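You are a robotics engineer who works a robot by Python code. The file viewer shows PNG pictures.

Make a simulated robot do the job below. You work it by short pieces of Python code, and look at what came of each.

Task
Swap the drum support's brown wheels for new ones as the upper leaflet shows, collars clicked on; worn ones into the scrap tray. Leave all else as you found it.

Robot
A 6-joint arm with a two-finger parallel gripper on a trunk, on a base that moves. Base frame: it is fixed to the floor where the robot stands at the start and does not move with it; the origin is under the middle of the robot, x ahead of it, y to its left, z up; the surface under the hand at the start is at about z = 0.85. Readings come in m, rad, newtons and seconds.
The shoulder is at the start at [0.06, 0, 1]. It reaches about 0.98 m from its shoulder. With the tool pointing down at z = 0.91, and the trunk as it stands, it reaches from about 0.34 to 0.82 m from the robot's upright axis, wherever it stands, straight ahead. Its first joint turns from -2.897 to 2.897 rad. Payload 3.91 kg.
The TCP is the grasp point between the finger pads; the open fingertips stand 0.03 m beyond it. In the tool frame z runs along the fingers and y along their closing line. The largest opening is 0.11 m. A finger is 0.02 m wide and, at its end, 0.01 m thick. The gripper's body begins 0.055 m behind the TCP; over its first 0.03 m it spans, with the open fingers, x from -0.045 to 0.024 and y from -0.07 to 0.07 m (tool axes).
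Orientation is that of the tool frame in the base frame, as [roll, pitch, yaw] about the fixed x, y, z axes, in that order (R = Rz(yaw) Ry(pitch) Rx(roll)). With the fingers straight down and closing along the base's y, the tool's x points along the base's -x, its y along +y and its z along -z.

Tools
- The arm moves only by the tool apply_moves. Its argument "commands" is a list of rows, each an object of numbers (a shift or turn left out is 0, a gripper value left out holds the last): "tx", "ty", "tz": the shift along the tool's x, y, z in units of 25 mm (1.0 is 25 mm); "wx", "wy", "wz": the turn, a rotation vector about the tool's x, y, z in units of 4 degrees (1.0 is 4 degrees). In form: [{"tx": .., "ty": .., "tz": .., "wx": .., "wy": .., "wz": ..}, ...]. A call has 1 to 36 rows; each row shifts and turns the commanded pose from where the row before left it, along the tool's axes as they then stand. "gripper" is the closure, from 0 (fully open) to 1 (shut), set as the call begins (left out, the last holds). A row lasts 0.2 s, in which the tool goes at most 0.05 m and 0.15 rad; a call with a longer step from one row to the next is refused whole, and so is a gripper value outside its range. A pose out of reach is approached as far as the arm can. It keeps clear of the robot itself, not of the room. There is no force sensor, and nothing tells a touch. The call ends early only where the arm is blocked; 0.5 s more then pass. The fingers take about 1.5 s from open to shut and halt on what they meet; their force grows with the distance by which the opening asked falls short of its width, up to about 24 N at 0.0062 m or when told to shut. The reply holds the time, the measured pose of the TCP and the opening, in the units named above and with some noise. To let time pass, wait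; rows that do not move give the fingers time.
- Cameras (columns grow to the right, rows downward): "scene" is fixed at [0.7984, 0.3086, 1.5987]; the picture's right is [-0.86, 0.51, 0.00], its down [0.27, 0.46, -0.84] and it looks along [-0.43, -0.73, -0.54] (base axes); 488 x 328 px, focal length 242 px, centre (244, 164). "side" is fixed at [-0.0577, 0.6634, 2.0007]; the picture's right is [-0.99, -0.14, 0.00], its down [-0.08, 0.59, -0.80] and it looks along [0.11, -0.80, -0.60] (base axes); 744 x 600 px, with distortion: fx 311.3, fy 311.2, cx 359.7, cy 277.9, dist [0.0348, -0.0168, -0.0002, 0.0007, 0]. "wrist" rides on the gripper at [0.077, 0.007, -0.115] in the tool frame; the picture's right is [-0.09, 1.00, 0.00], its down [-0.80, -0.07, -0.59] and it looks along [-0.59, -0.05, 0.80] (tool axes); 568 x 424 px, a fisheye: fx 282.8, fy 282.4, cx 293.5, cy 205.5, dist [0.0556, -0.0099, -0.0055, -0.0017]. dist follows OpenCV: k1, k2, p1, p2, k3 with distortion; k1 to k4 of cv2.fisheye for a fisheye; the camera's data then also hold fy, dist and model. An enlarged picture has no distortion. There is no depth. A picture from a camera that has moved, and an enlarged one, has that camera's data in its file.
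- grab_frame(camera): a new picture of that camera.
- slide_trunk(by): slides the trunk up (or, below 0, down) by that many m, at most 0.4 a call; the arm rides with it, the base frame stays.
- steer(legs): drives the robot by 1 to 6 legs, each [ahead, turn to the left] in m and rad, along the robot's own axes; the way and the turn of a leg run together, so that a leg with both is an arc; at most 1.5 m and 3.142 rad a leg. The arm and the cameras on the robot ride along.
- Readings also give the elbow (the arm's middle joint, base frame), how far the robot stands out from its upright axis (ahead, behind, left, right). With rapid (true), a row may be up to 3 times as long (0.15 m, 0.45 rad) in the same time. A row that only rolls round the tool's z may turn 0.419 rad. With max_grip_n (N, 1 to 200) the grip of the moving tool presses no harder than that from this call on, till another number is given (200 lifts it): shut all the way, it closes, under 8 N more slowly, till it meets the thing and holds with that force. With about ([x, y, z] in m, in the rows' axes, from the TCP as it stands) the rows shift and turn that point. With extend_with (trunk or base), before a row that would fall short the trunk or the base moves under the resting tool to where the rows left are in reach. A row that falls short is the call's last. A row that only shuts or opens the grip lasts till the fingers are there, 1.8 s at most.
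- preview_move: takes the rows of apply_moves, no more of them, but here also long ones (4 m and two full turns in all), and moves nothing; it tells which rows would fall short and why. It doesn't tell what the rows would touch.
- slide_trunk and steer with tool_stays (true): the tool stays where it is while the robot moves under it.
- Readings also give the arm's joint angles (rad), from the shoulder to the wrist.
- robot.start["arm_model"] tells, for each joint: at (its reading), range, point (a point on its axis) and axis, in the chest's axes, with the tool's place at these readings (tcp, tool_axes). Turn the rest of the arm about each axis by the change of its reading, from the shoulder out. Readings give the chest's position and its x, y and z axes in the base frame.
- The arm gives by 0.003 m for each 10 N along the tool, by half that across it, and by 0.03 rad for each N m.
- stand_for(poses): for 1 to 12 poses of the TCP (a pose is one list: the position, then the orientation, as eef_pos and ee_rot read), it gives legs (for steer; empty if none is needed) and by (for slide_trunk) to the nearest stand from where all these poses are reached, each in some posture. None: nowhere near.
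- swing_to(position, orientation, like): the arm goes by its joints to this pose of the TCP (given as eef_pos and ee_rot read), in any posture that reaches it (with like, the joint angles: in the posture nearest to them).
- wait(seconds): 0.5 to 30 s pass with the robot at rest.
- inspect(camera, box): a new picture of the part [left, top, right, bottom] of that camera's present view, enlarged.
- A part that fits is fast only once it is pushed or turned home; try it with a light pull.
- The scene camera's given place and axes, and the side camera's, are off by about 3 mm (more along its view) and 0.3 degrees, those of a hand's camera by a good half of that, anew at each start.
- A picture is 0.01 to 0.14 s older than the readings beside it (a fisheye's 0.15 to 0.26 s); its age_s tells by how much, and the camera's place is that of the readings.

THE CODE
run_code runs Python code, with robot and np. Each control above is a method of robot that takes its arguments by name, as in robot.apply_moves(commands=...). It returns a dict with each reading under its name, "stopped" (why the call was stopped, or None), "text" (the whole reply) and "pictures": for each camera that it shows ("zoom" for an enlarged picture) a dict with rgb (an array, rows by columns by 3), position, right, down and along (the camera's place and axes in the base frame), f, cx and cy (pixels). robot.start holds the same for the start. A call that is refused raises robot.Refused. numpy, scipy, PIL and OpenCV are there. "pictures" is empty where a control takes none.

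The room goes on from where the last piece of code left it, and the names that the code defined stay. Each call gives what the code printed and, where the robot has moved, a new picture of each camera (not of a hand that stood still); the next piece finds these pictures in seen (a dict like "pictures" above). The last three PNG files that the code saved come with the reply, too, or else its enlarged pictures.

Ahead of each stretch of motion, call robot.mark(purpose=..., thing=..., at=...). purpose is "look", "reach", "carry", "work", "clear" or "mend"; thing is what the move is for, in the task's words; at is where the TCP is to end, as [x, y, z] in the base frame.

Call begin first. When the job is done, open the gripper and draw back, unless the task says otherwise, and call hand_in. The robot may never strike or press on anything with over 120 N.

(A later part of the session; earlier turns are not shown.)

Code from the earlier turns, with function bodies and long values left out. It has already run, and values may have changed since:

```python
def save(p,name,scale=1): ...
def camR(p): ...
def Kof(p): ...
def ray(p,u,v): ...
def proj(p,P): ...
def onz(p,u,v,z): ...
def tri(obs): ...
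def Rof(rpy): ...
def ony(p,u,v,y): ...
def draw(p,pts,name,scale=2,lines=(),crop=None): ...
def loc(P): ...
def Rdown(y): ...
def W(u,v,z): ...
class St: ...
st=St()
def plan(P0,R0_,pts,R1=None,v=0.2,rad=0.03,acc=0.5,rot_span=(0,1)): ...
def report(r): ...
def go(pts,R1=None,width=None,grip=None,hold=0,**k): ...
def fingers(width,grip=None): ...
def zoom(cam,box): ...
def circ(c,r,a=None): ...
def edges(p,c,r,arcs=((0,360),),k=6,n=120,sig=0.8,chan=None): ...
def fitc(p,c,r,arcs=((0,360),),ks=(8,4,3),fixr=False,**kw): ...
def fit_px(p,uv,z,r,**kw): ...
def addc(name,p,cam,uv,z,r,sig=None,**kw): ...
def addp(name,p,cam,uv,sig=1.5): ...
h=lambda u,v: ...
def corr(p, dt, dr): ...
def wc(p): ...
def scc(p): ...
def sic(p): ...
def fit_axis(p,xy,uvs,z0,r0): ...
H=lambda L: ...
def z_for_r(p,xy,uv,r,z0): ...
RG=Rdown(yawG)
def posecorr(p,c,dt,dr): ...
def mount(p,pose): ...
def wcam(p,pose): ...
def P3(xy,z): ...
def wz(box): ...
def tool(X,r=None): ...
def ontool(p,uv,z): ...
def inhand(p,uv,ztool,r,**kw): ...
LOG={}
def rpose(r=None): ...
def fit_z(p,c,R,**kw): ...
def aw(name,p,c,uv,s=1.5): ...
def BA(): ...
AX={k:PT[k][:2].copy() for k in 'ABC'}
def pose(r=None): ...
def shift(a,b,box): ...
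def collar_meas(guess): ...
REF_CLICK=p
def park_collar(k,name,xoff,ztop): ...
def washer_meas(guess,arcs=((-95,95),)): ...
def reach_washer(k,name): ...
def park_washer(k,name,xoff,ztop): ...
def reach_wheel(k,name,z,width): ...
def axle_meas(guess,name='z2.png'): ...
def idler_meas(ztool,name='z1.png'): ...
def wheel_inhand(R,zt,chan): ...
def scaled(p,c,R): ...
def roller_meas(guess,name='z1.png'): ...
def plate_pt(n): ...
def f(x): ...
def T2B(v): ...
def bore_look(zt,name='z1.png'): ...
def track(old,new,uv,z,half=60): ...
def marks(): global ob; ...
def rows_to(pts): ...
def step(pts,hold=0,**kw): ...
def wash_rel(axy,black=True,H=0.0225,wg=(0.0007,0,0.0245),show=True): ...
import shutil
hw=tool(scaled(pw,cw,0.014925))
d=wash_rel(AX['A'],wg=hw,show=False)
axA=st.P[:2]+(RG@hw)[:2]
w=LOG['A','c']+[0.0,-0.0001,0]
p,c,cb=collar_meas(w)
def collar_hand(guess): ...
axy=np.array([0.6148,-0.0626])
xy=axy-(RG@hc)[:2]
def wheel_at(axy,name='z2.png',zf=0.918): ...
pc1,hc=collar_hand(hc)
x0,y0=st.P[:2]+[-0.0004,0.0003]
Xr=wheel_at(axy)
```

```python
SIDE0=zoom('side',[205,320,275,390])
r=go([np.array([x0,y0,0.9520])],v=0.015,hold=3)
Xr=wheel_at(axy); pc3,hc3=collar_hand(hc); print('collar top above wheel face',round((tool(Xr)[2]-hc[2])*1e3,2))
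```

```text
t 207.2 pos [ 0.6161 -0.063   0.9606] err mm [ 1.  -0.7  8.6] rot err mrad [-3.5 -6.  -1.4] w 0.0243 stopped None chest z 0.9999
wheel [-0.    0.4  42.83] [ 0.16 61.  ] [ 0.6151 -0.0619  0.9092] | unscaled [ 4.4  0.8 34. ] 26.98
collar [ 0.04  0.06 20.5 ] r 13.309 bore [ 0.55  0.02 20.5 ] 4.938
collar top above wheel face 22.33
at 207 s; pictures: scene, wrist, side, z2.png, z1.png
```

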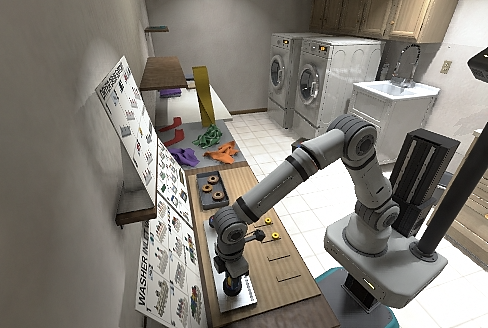

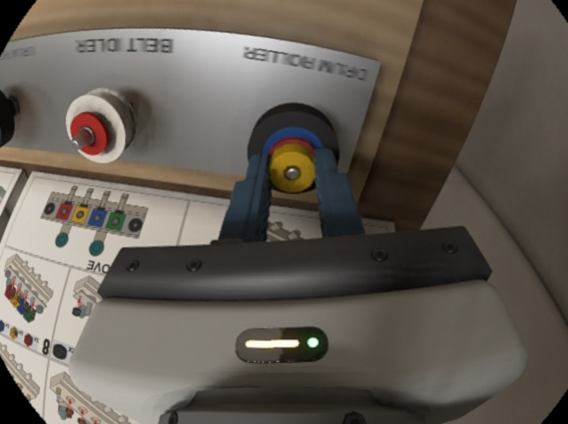

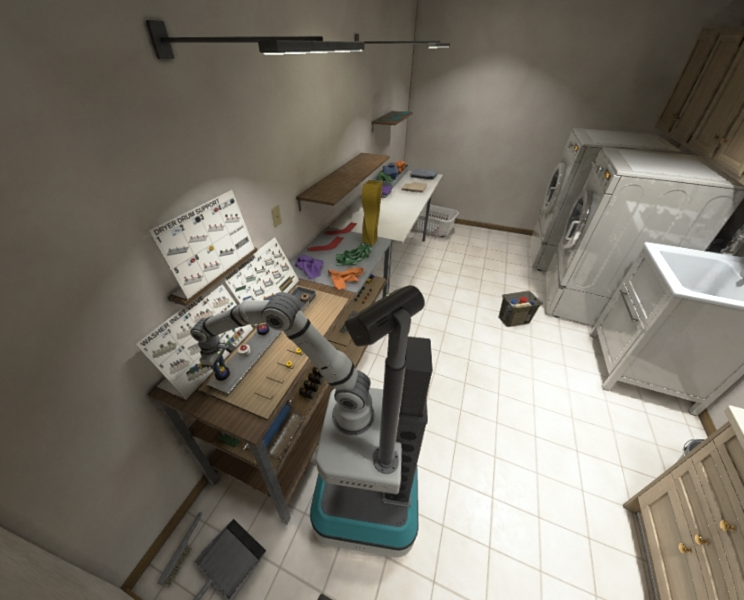

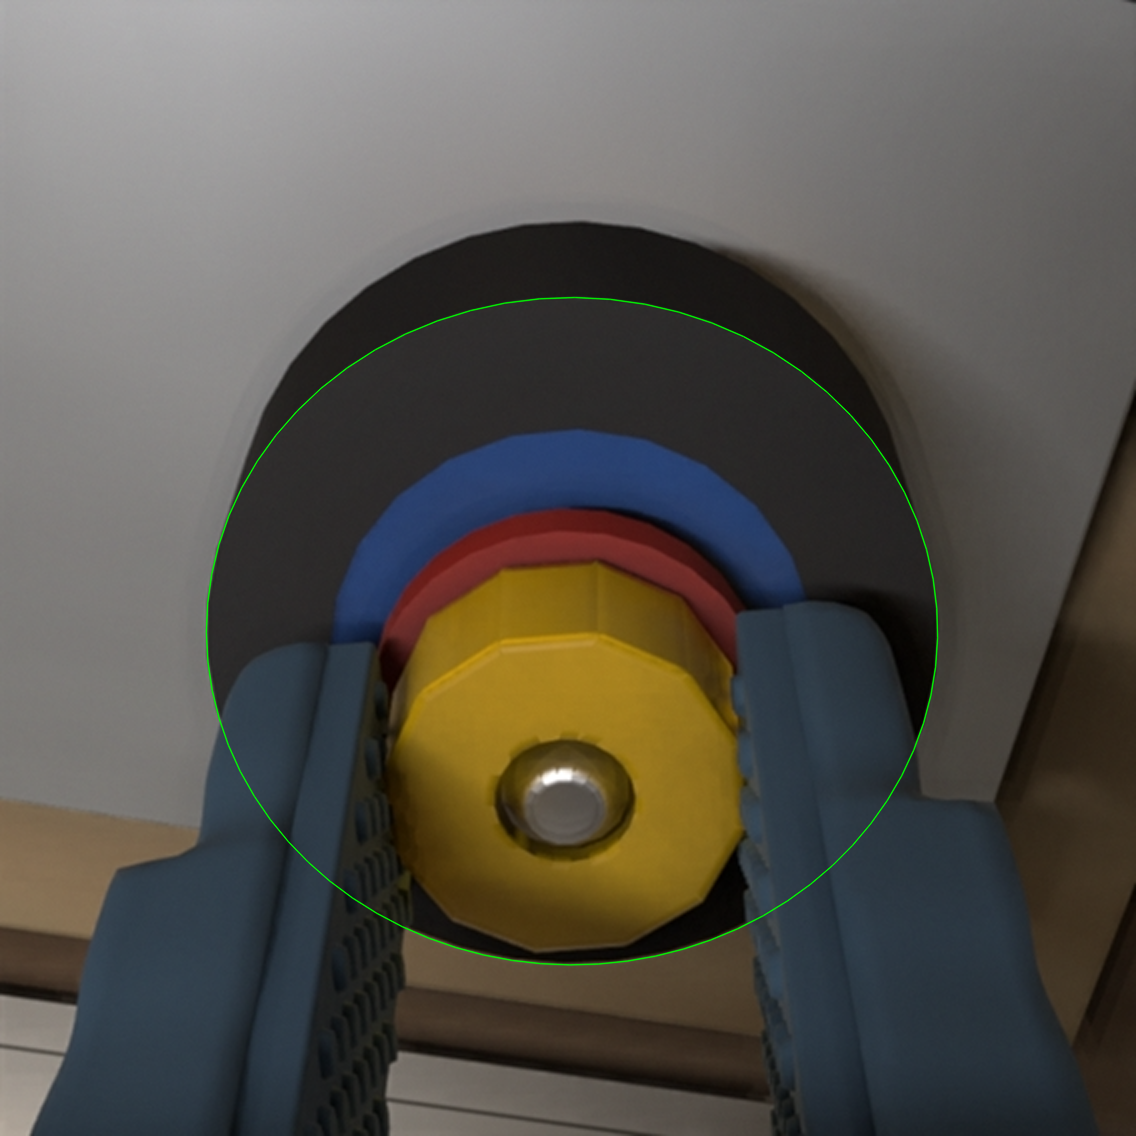

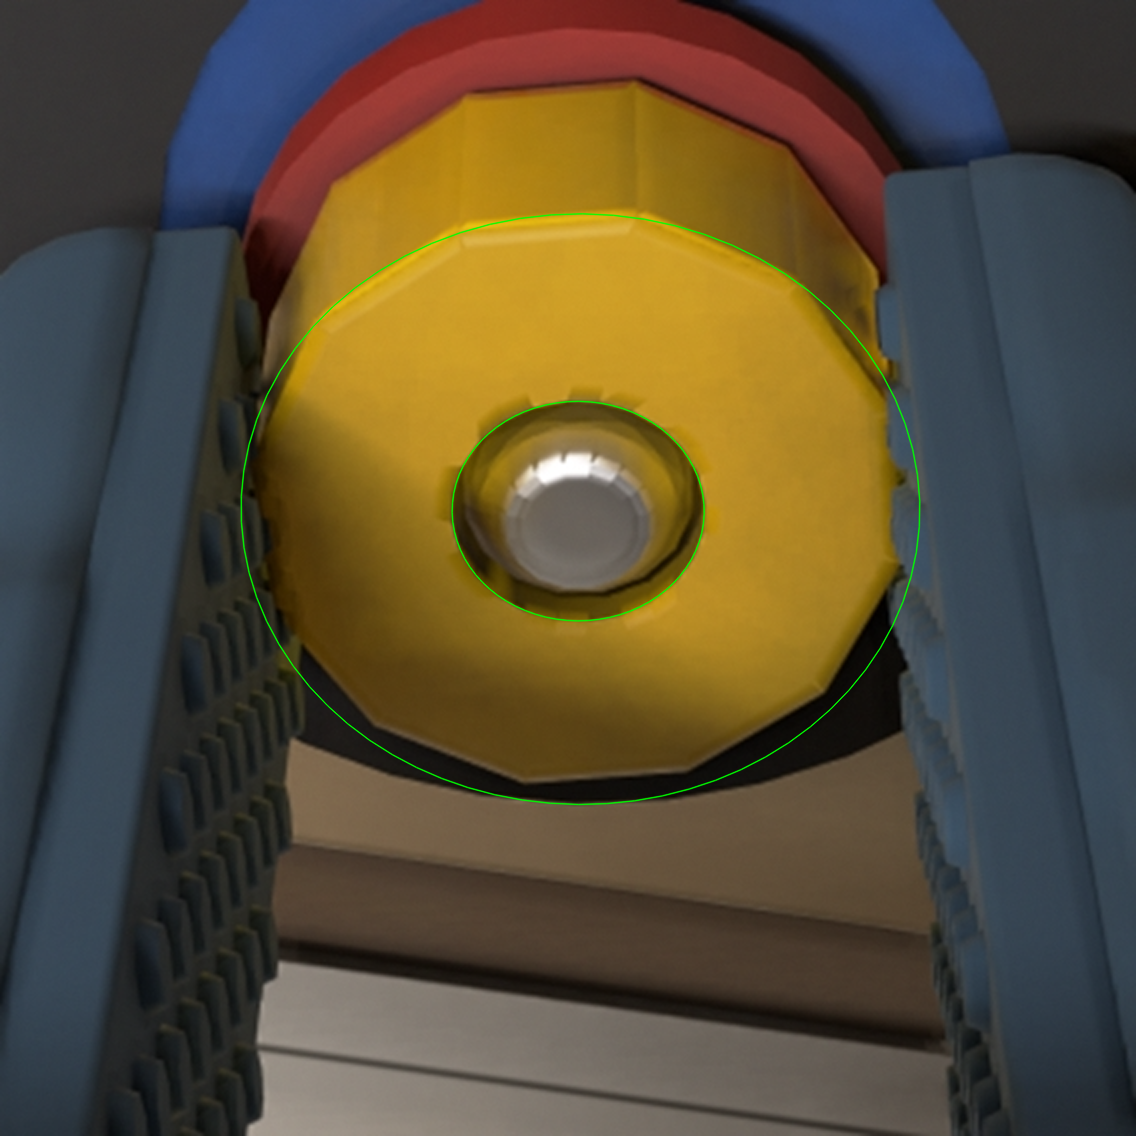

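```python
r=go([np.array([x0,y0,0.9625])],v=0.025,hold=3)
Xr=wheel_at(axy); pc4,hc4=collar_hand(hc); print('collar top above wheel face',round((tool(Xr)[2]-hc[2])*1e3,2))
```

```text
t 208.5 pos [ 0.6162 -0.063   0.9606] err mm [ 1.1 -0.7 -1.9] rot err mrad [-1.6 -2.  -2.4] w 0.0243 stopped None chest z 0.9995
wheel [-0.03  0.38 42.87] [ 0.14 62.  ] [ 0.6151 -0.0619  0.9196] | unscaled [-0.84  0.31 44.5 ] 28.89
collar [ 0.65 -0.02 20.5 ] r 12.73 bore [ 0.54  0.02 20.5 ] 4.94
collar top above wheel face 22.37
at 209 s; pictures: scene, wrist, side, z2.png, z1.png
```

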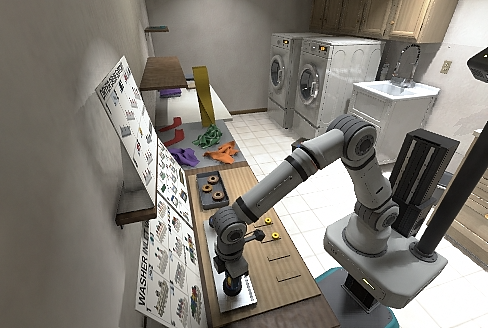

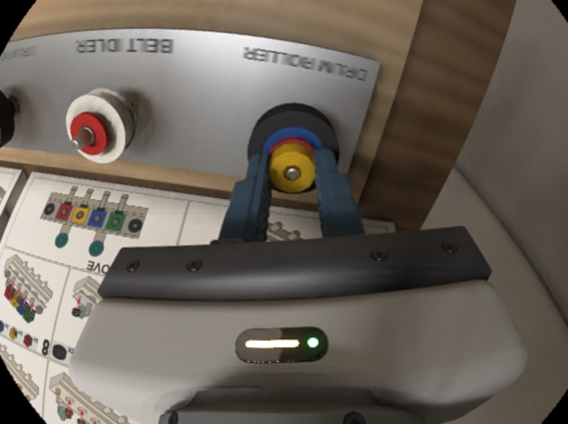

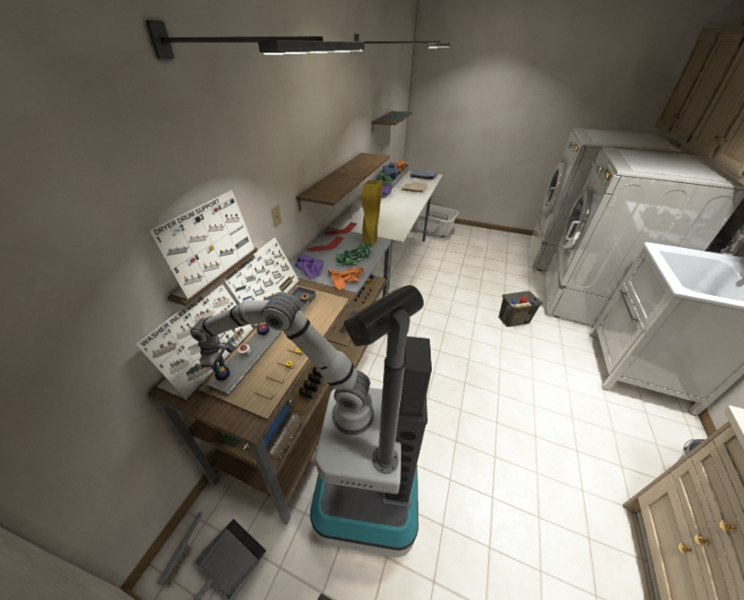

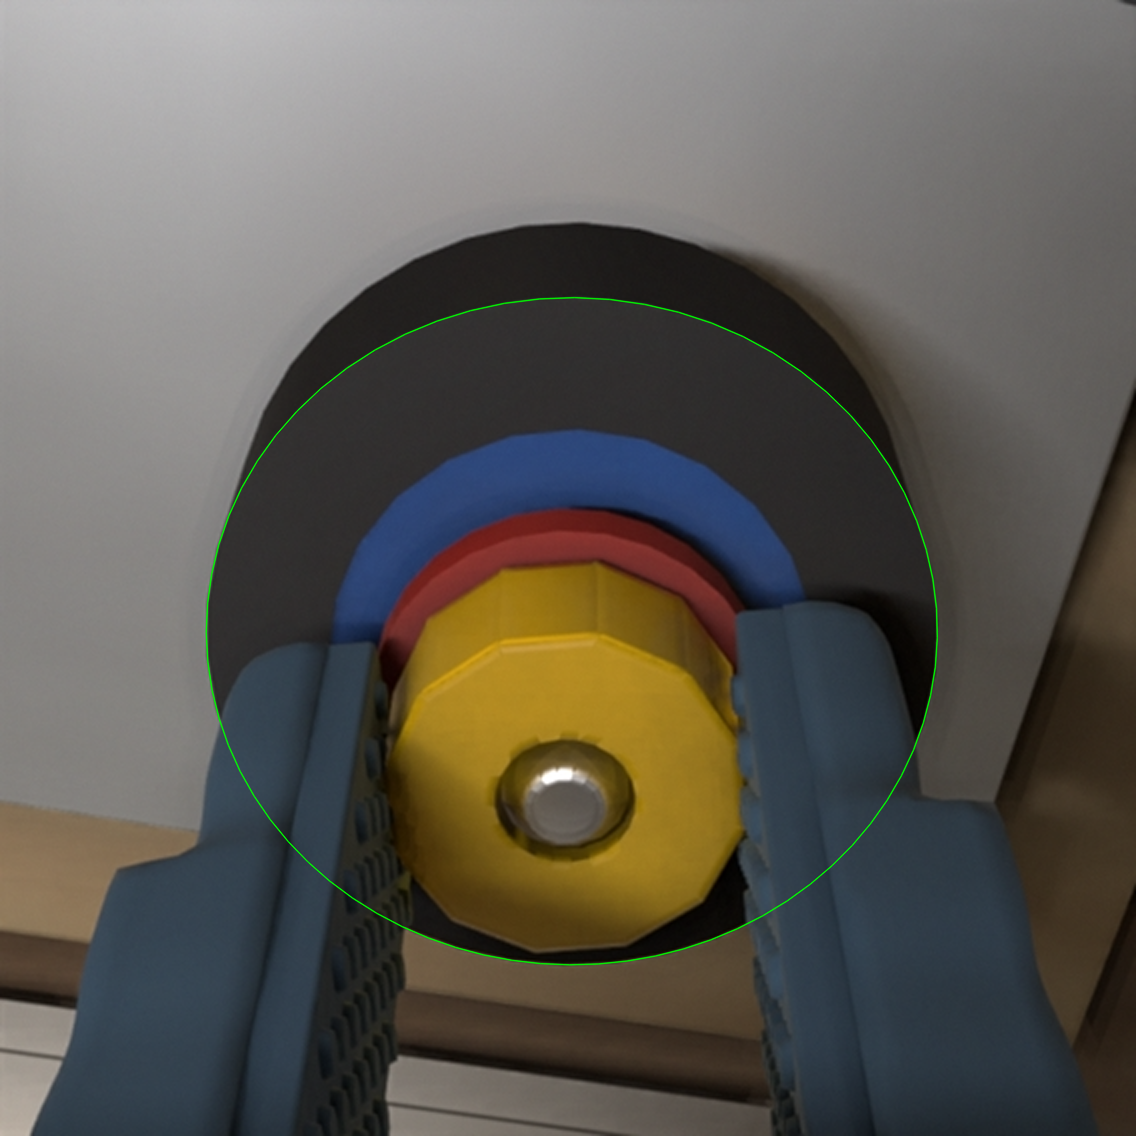

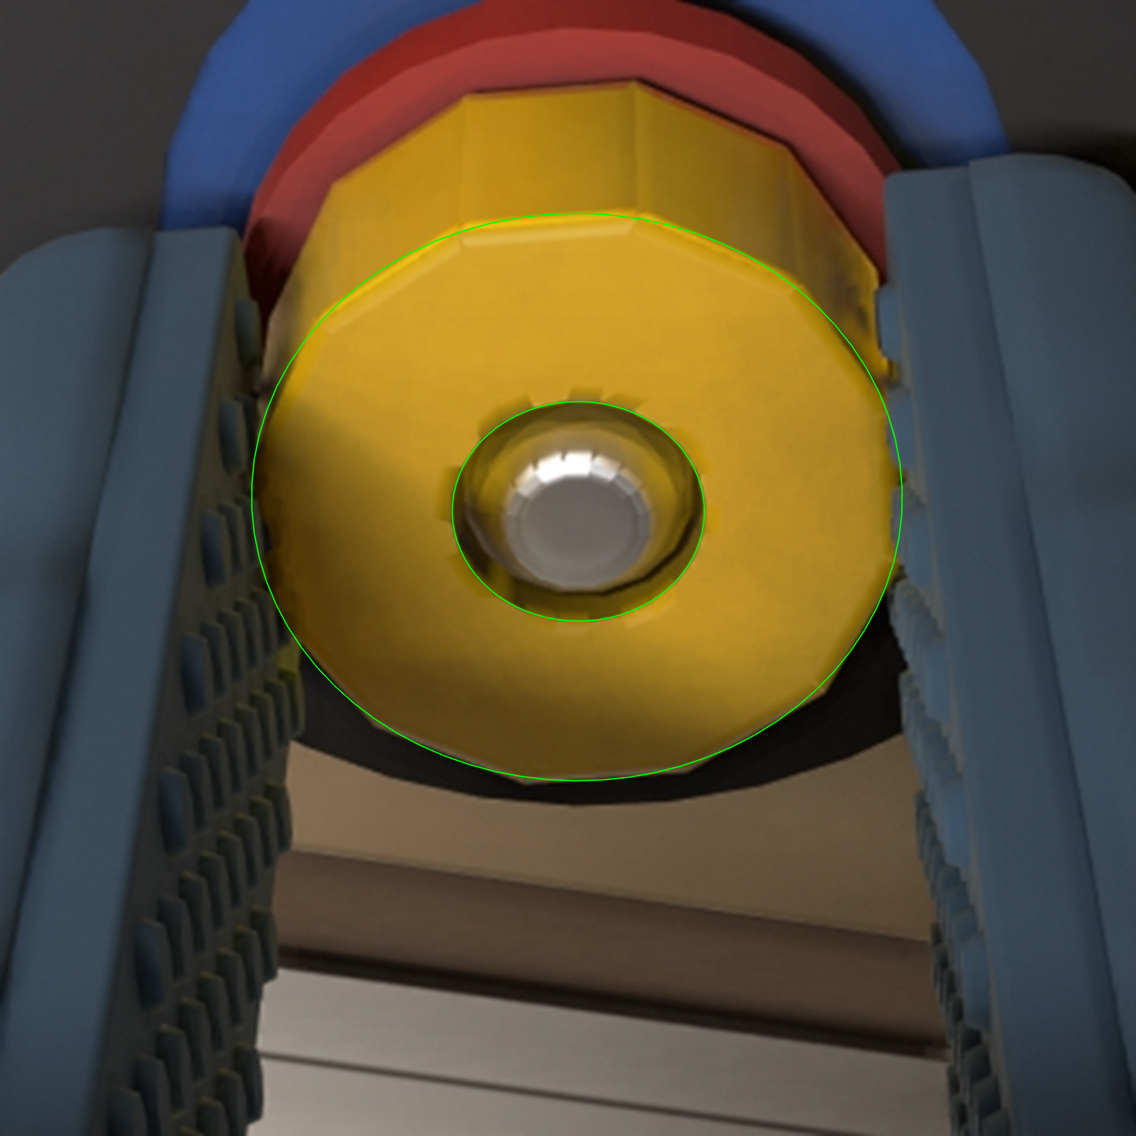

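```python
r=step([(x0,y0,0.9636)],hold=3)
Xr=wheel_at(axy); hgt=(tool(Xr)[2]-hc[2])*1e3; print('collar top above wheel face',round(hgt,2))
if hgt<22.7:
    robot.mark(purpose='clear',thing='yellow collar on the left axle',at=[x0,y0,0.985])
    fingers(0.040)
    Xr=wheel_at(axy); p,c,cb=collar_meas(T2B([0.0005,0,0.0235])); draw(p,[],'z1.png',2,[circ(*c[:2]),circ(*cb[:2])])
    print('collar top',np.round(tool(scaled(p,c,0.01275))*1e3,2))
```

```text
t 209.4 pos [ 0.6165 -0.0623  0.963 ] err mm [ 1.4  0.  -0.6] rot err mrad [-3.6 -0.  -2.4] w 0.0243 stopped None chest z 0.9996
wheel [ 0.39  0.39 46.09] [ 0.15 60.  ] [ 0.6147 -0.0619  0.9175] | unscaled [ 0.63  0.42 45.6 ] 28.5
collar top above wheel face 25.59
at 209 s; pictures: scene, wrist, side, z2.png
```

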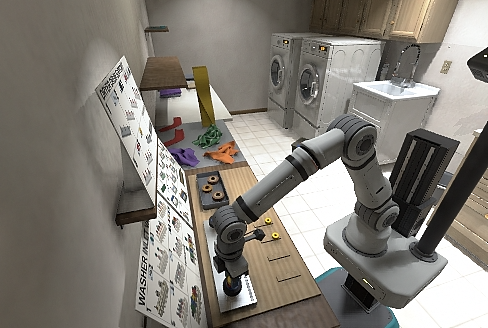

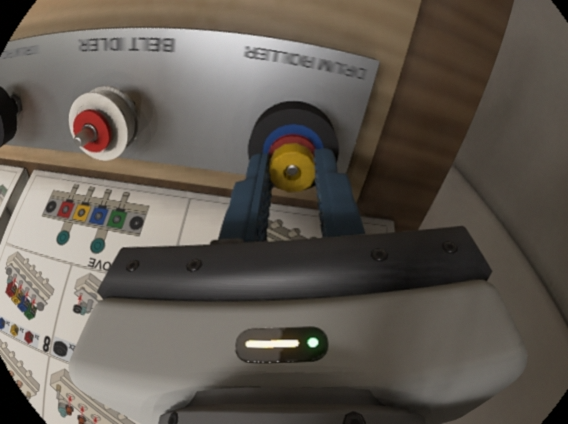

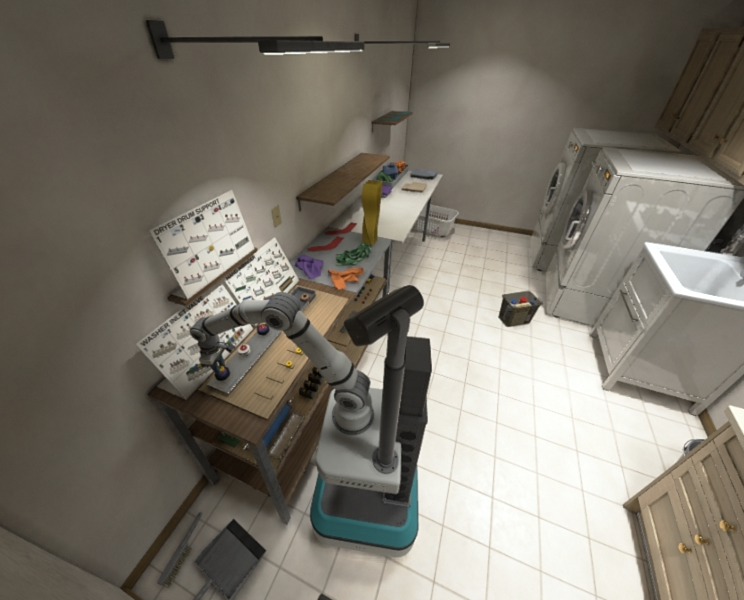

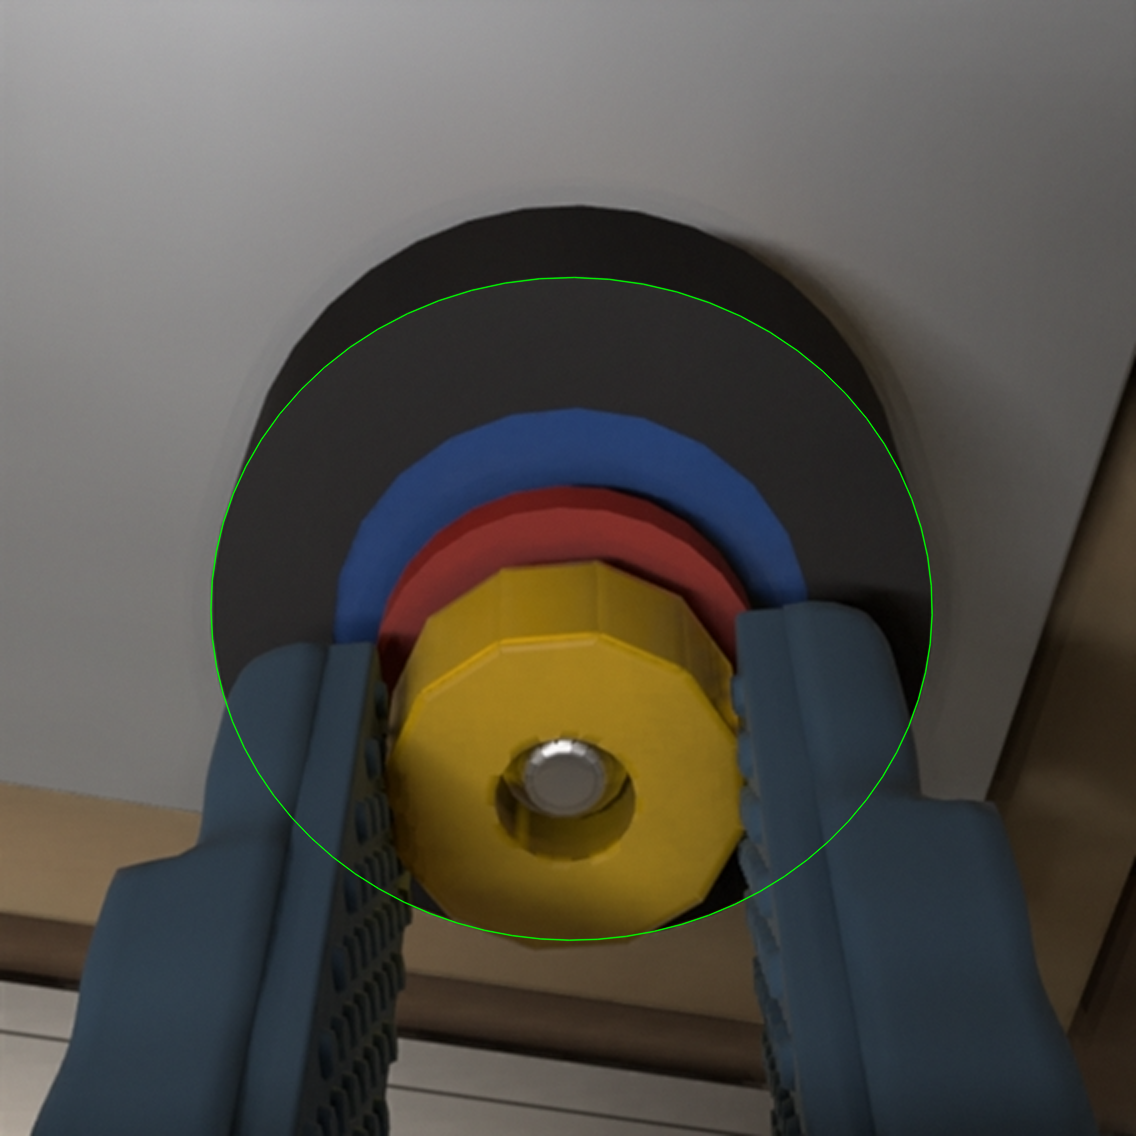

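```python
import linecache
print(go.__code__.co_filename, collar_meas.__code__.co_filename, wheel_at.__code__.co_filename)
keys=[k for k in linecache.cache if k.startswith(go.__code__.co_filename[:5])]
print(len(keys))
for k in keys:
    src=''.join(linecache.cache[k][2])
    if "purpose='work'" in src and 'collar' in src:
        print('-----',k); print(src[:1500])
```

```text
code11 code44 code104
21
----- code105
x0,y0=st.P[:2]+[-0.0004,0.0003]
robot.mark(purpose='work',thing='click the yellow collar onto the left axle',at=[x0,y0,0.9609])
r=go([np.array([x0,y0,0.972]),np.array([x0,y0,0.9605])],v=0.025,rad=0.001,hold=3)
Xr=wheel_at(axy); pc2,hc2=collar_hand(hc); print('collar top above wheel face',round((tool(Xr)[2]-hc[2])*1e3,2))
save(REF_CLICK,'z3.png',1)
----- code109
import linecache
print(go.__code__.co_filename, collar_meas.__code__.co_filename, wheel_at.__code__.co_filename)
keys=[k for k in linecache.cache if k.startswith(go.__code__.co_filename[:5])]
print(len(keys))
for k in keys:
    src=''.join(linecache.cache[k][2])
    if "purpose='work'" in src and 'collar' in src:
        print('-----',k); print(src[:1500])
at 209 s; pictures: none, as the robot has not moved
```

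```python
robot.mark(purpose='mend',thing='lift the left yellow collar clear and click it on again',at=[x0,y0,0.9604])
r=go([np.array([x0,y0,0.9755]),np.array([x0,y0,0.962]),np.array([x0,y0,0.9503])],v=[0.05,0.035,0.02],rad=[1e-7,0.001],hold=3)
Xr=wheel_at(axy); pc3,hc3=collar_hand(hc); print('collar top above wheel face',round((tool(Xr)[2]-hc[2])*1e3,2))
```

```text
t 211.5 pos [ 0.6167 -0.0628  0.9605] err mm [ 1.6 -0.5 10.2] rot err mrad [-1.5 -7.  -4.4] w 0.0243 stopped None chest z 0.9999
wheel [ 0.1   0.41 42.21] [ 0.15 61.  ] [ 0.615  -0.0619  0.9081] | unscaled [ 5.05  0.86 32.3 ] 26.77
collar [ 0.39 -0.03 20.5 ] r 12.759 bore [ 0.27 -0.02 20.5 ] 4.957
collar top above wheel face 21.71
at 212 s; pictures: scene, wrist, side, z2.png, z1.png
```

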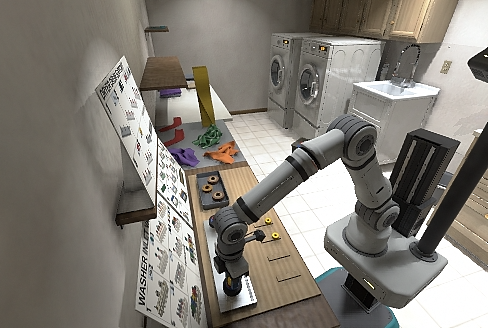

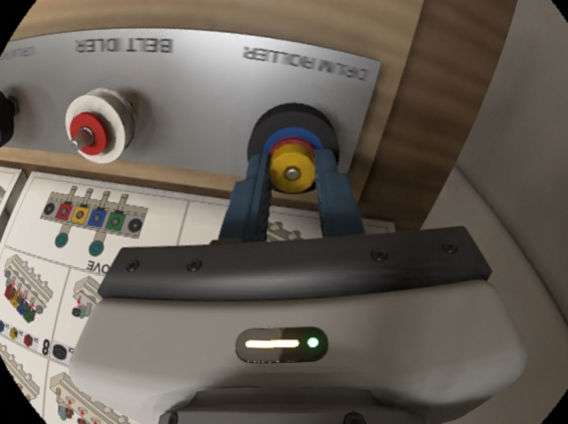

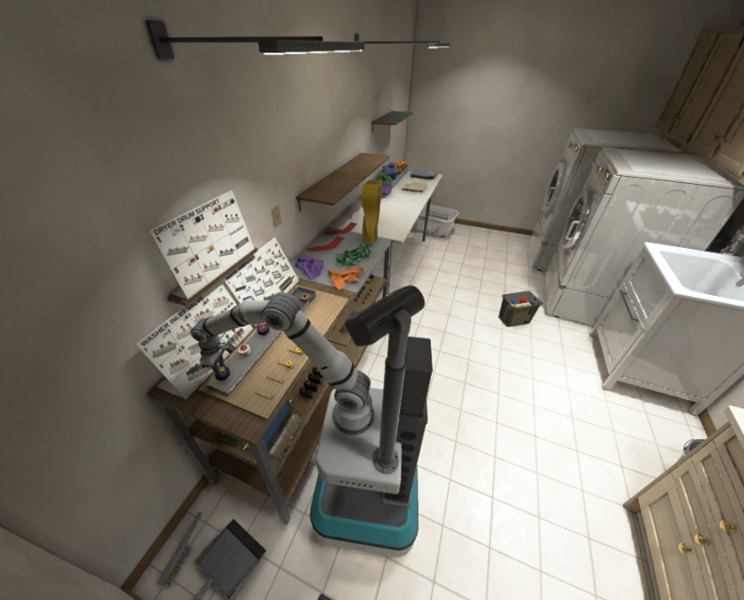

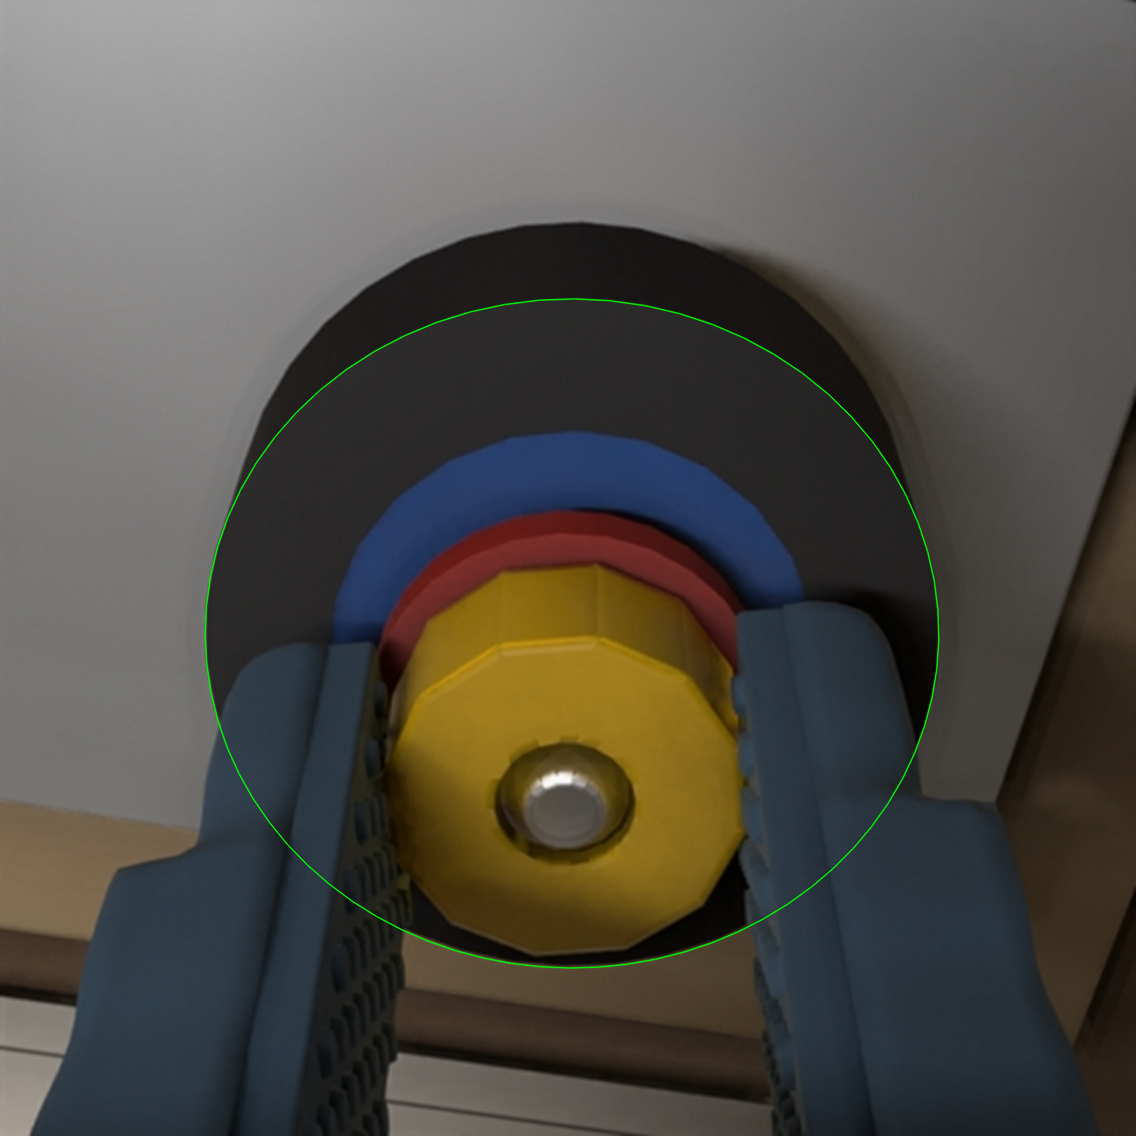

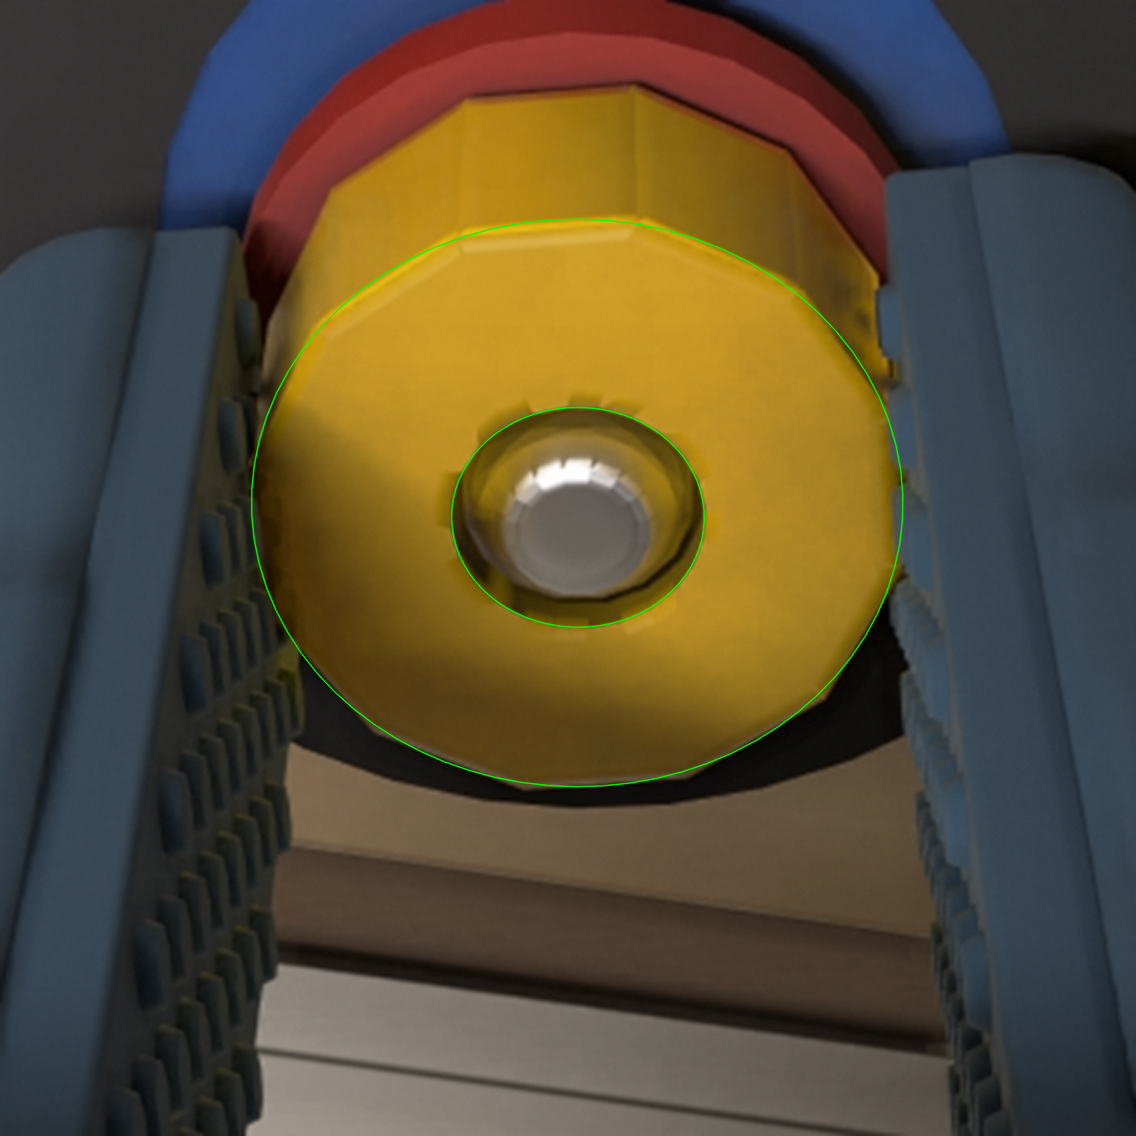

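```python
robot.mark(purpose='work',thing='light pull on the left yellow collar',at=[x0,y0,0.9619])
z_seat=tool(Xr)[2]
r=go([np.array([x0,y0,0.9619])],v=0.025,hold=3)
Xr=wheel_at(axy); pc4,hc4=collar_hand(hc); print('lift mm',round((tool(Xr)[2]-z_seat)*1e3,2))
```

```text
t 212.8 pos [ 0.6169 -0.0629  0.9605] err mm [ 1.8 -0.6 -1.4] rot err mrad [-1.6 -1.  -2.4] w 0.0243 stopped None chest z 1.0006
wheel [ 0.07  0.38 42.14] [ 0.16 61.  ] [ 0.615  -0.0619  0.9198] | unscaled [-0.81  0.3  43.9 ] 28.91
collar [ 0.32 -0.06 20.5 ] r 12.791 bore [ 0.19 -0.02 20.5 ] 4.968
lift mm -0.07
at 213 s; pictures: scene, wrist, side, z2.png, z1.png
```

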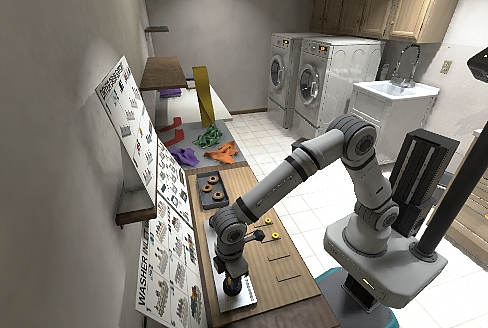

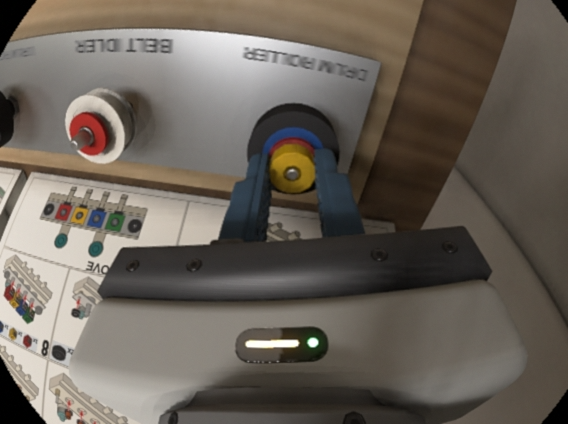

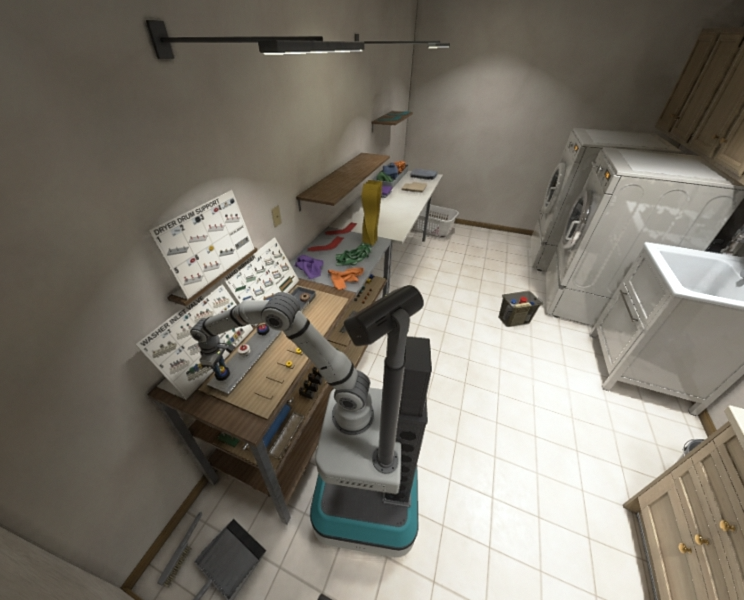

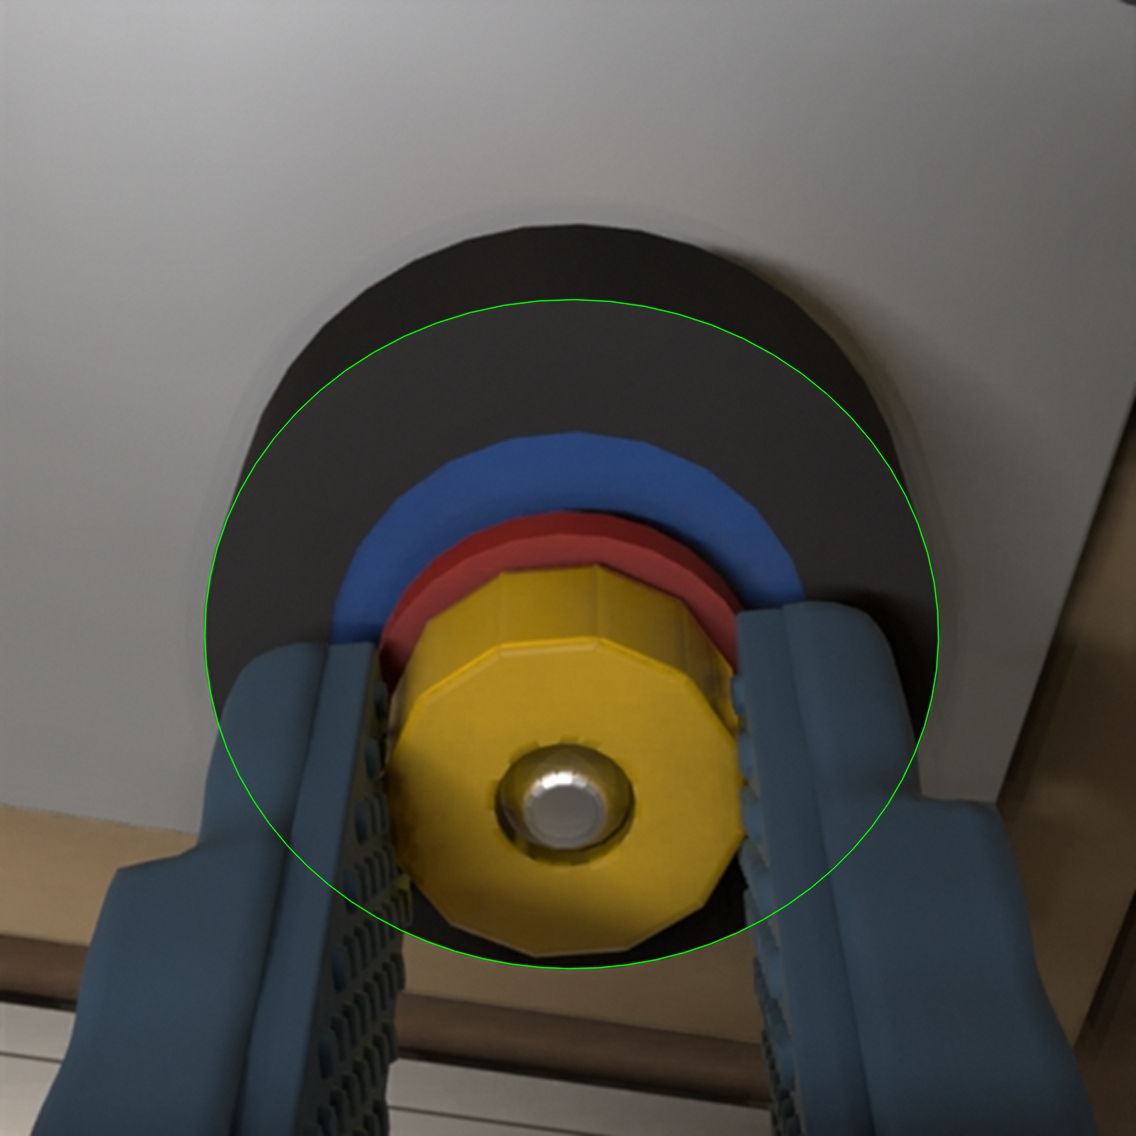

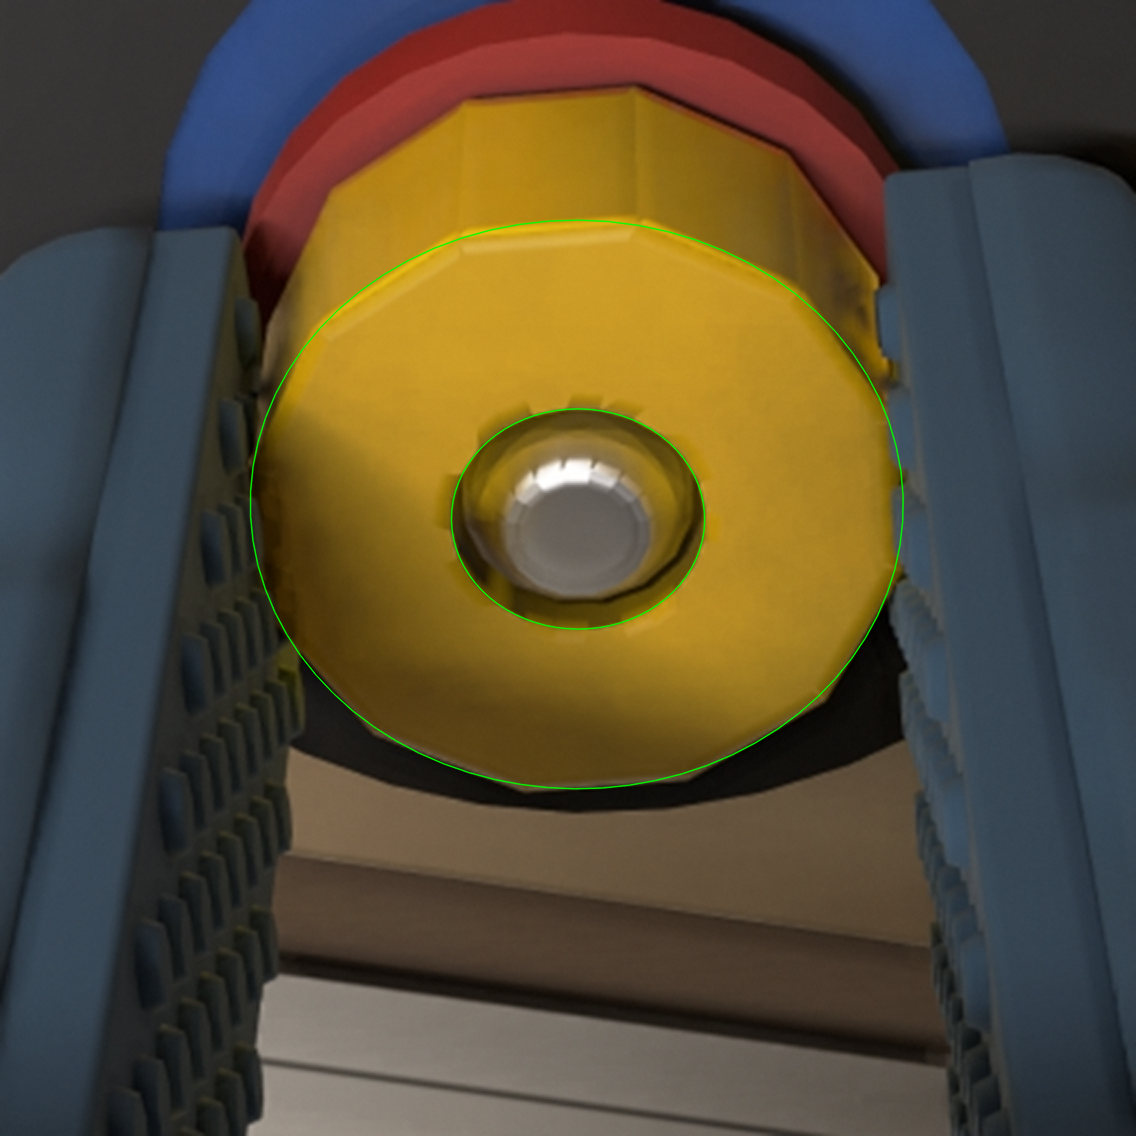

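```python
robot.mark(purpose='clear',thing='yellow collar on the left axle',at=[x0,y0,0.985])
r=fingers(0.040)
Xr=wheel_at(axy); print('hand rose mm',round((tool(Xr)[2]-z_seat)*1e3,2))
p,c,cb=collar_meas(T2B([0.0003,0,0.022])); save(p,'z1.png',2); print('collar top',np.round(tool(scaled(p,c,0.01275))*1e3,2))
```

```text
t 213.6 pos [ 0.6161 -0.064   0.9611] err mm [ 1.  -1.7 -0.8] rot err mrad [-1.6 -1.  -2.4] w 0.0404 stopped None chest z 1.0007
wheel [ 0.55  0.4  44.3 ] [ 0.19 55.  ] [ 0.6145 -0.0619  0.9176] | unscaled [ 0.75  0.42 43.9 ] 28.52
hand rose mm 2.09
collar [ 0.6138 -0.0623  0.9399] r 12.69 bore [ 0.6139 -0.0623  0.9399] 4.936 tool [ 1.17  0.04 22.  ] corner angle -14.9
collar top [ 0.92 -0.01 22.64]
at 214 s; pictures: scene, wrist, side, z2.png, z1.png
```

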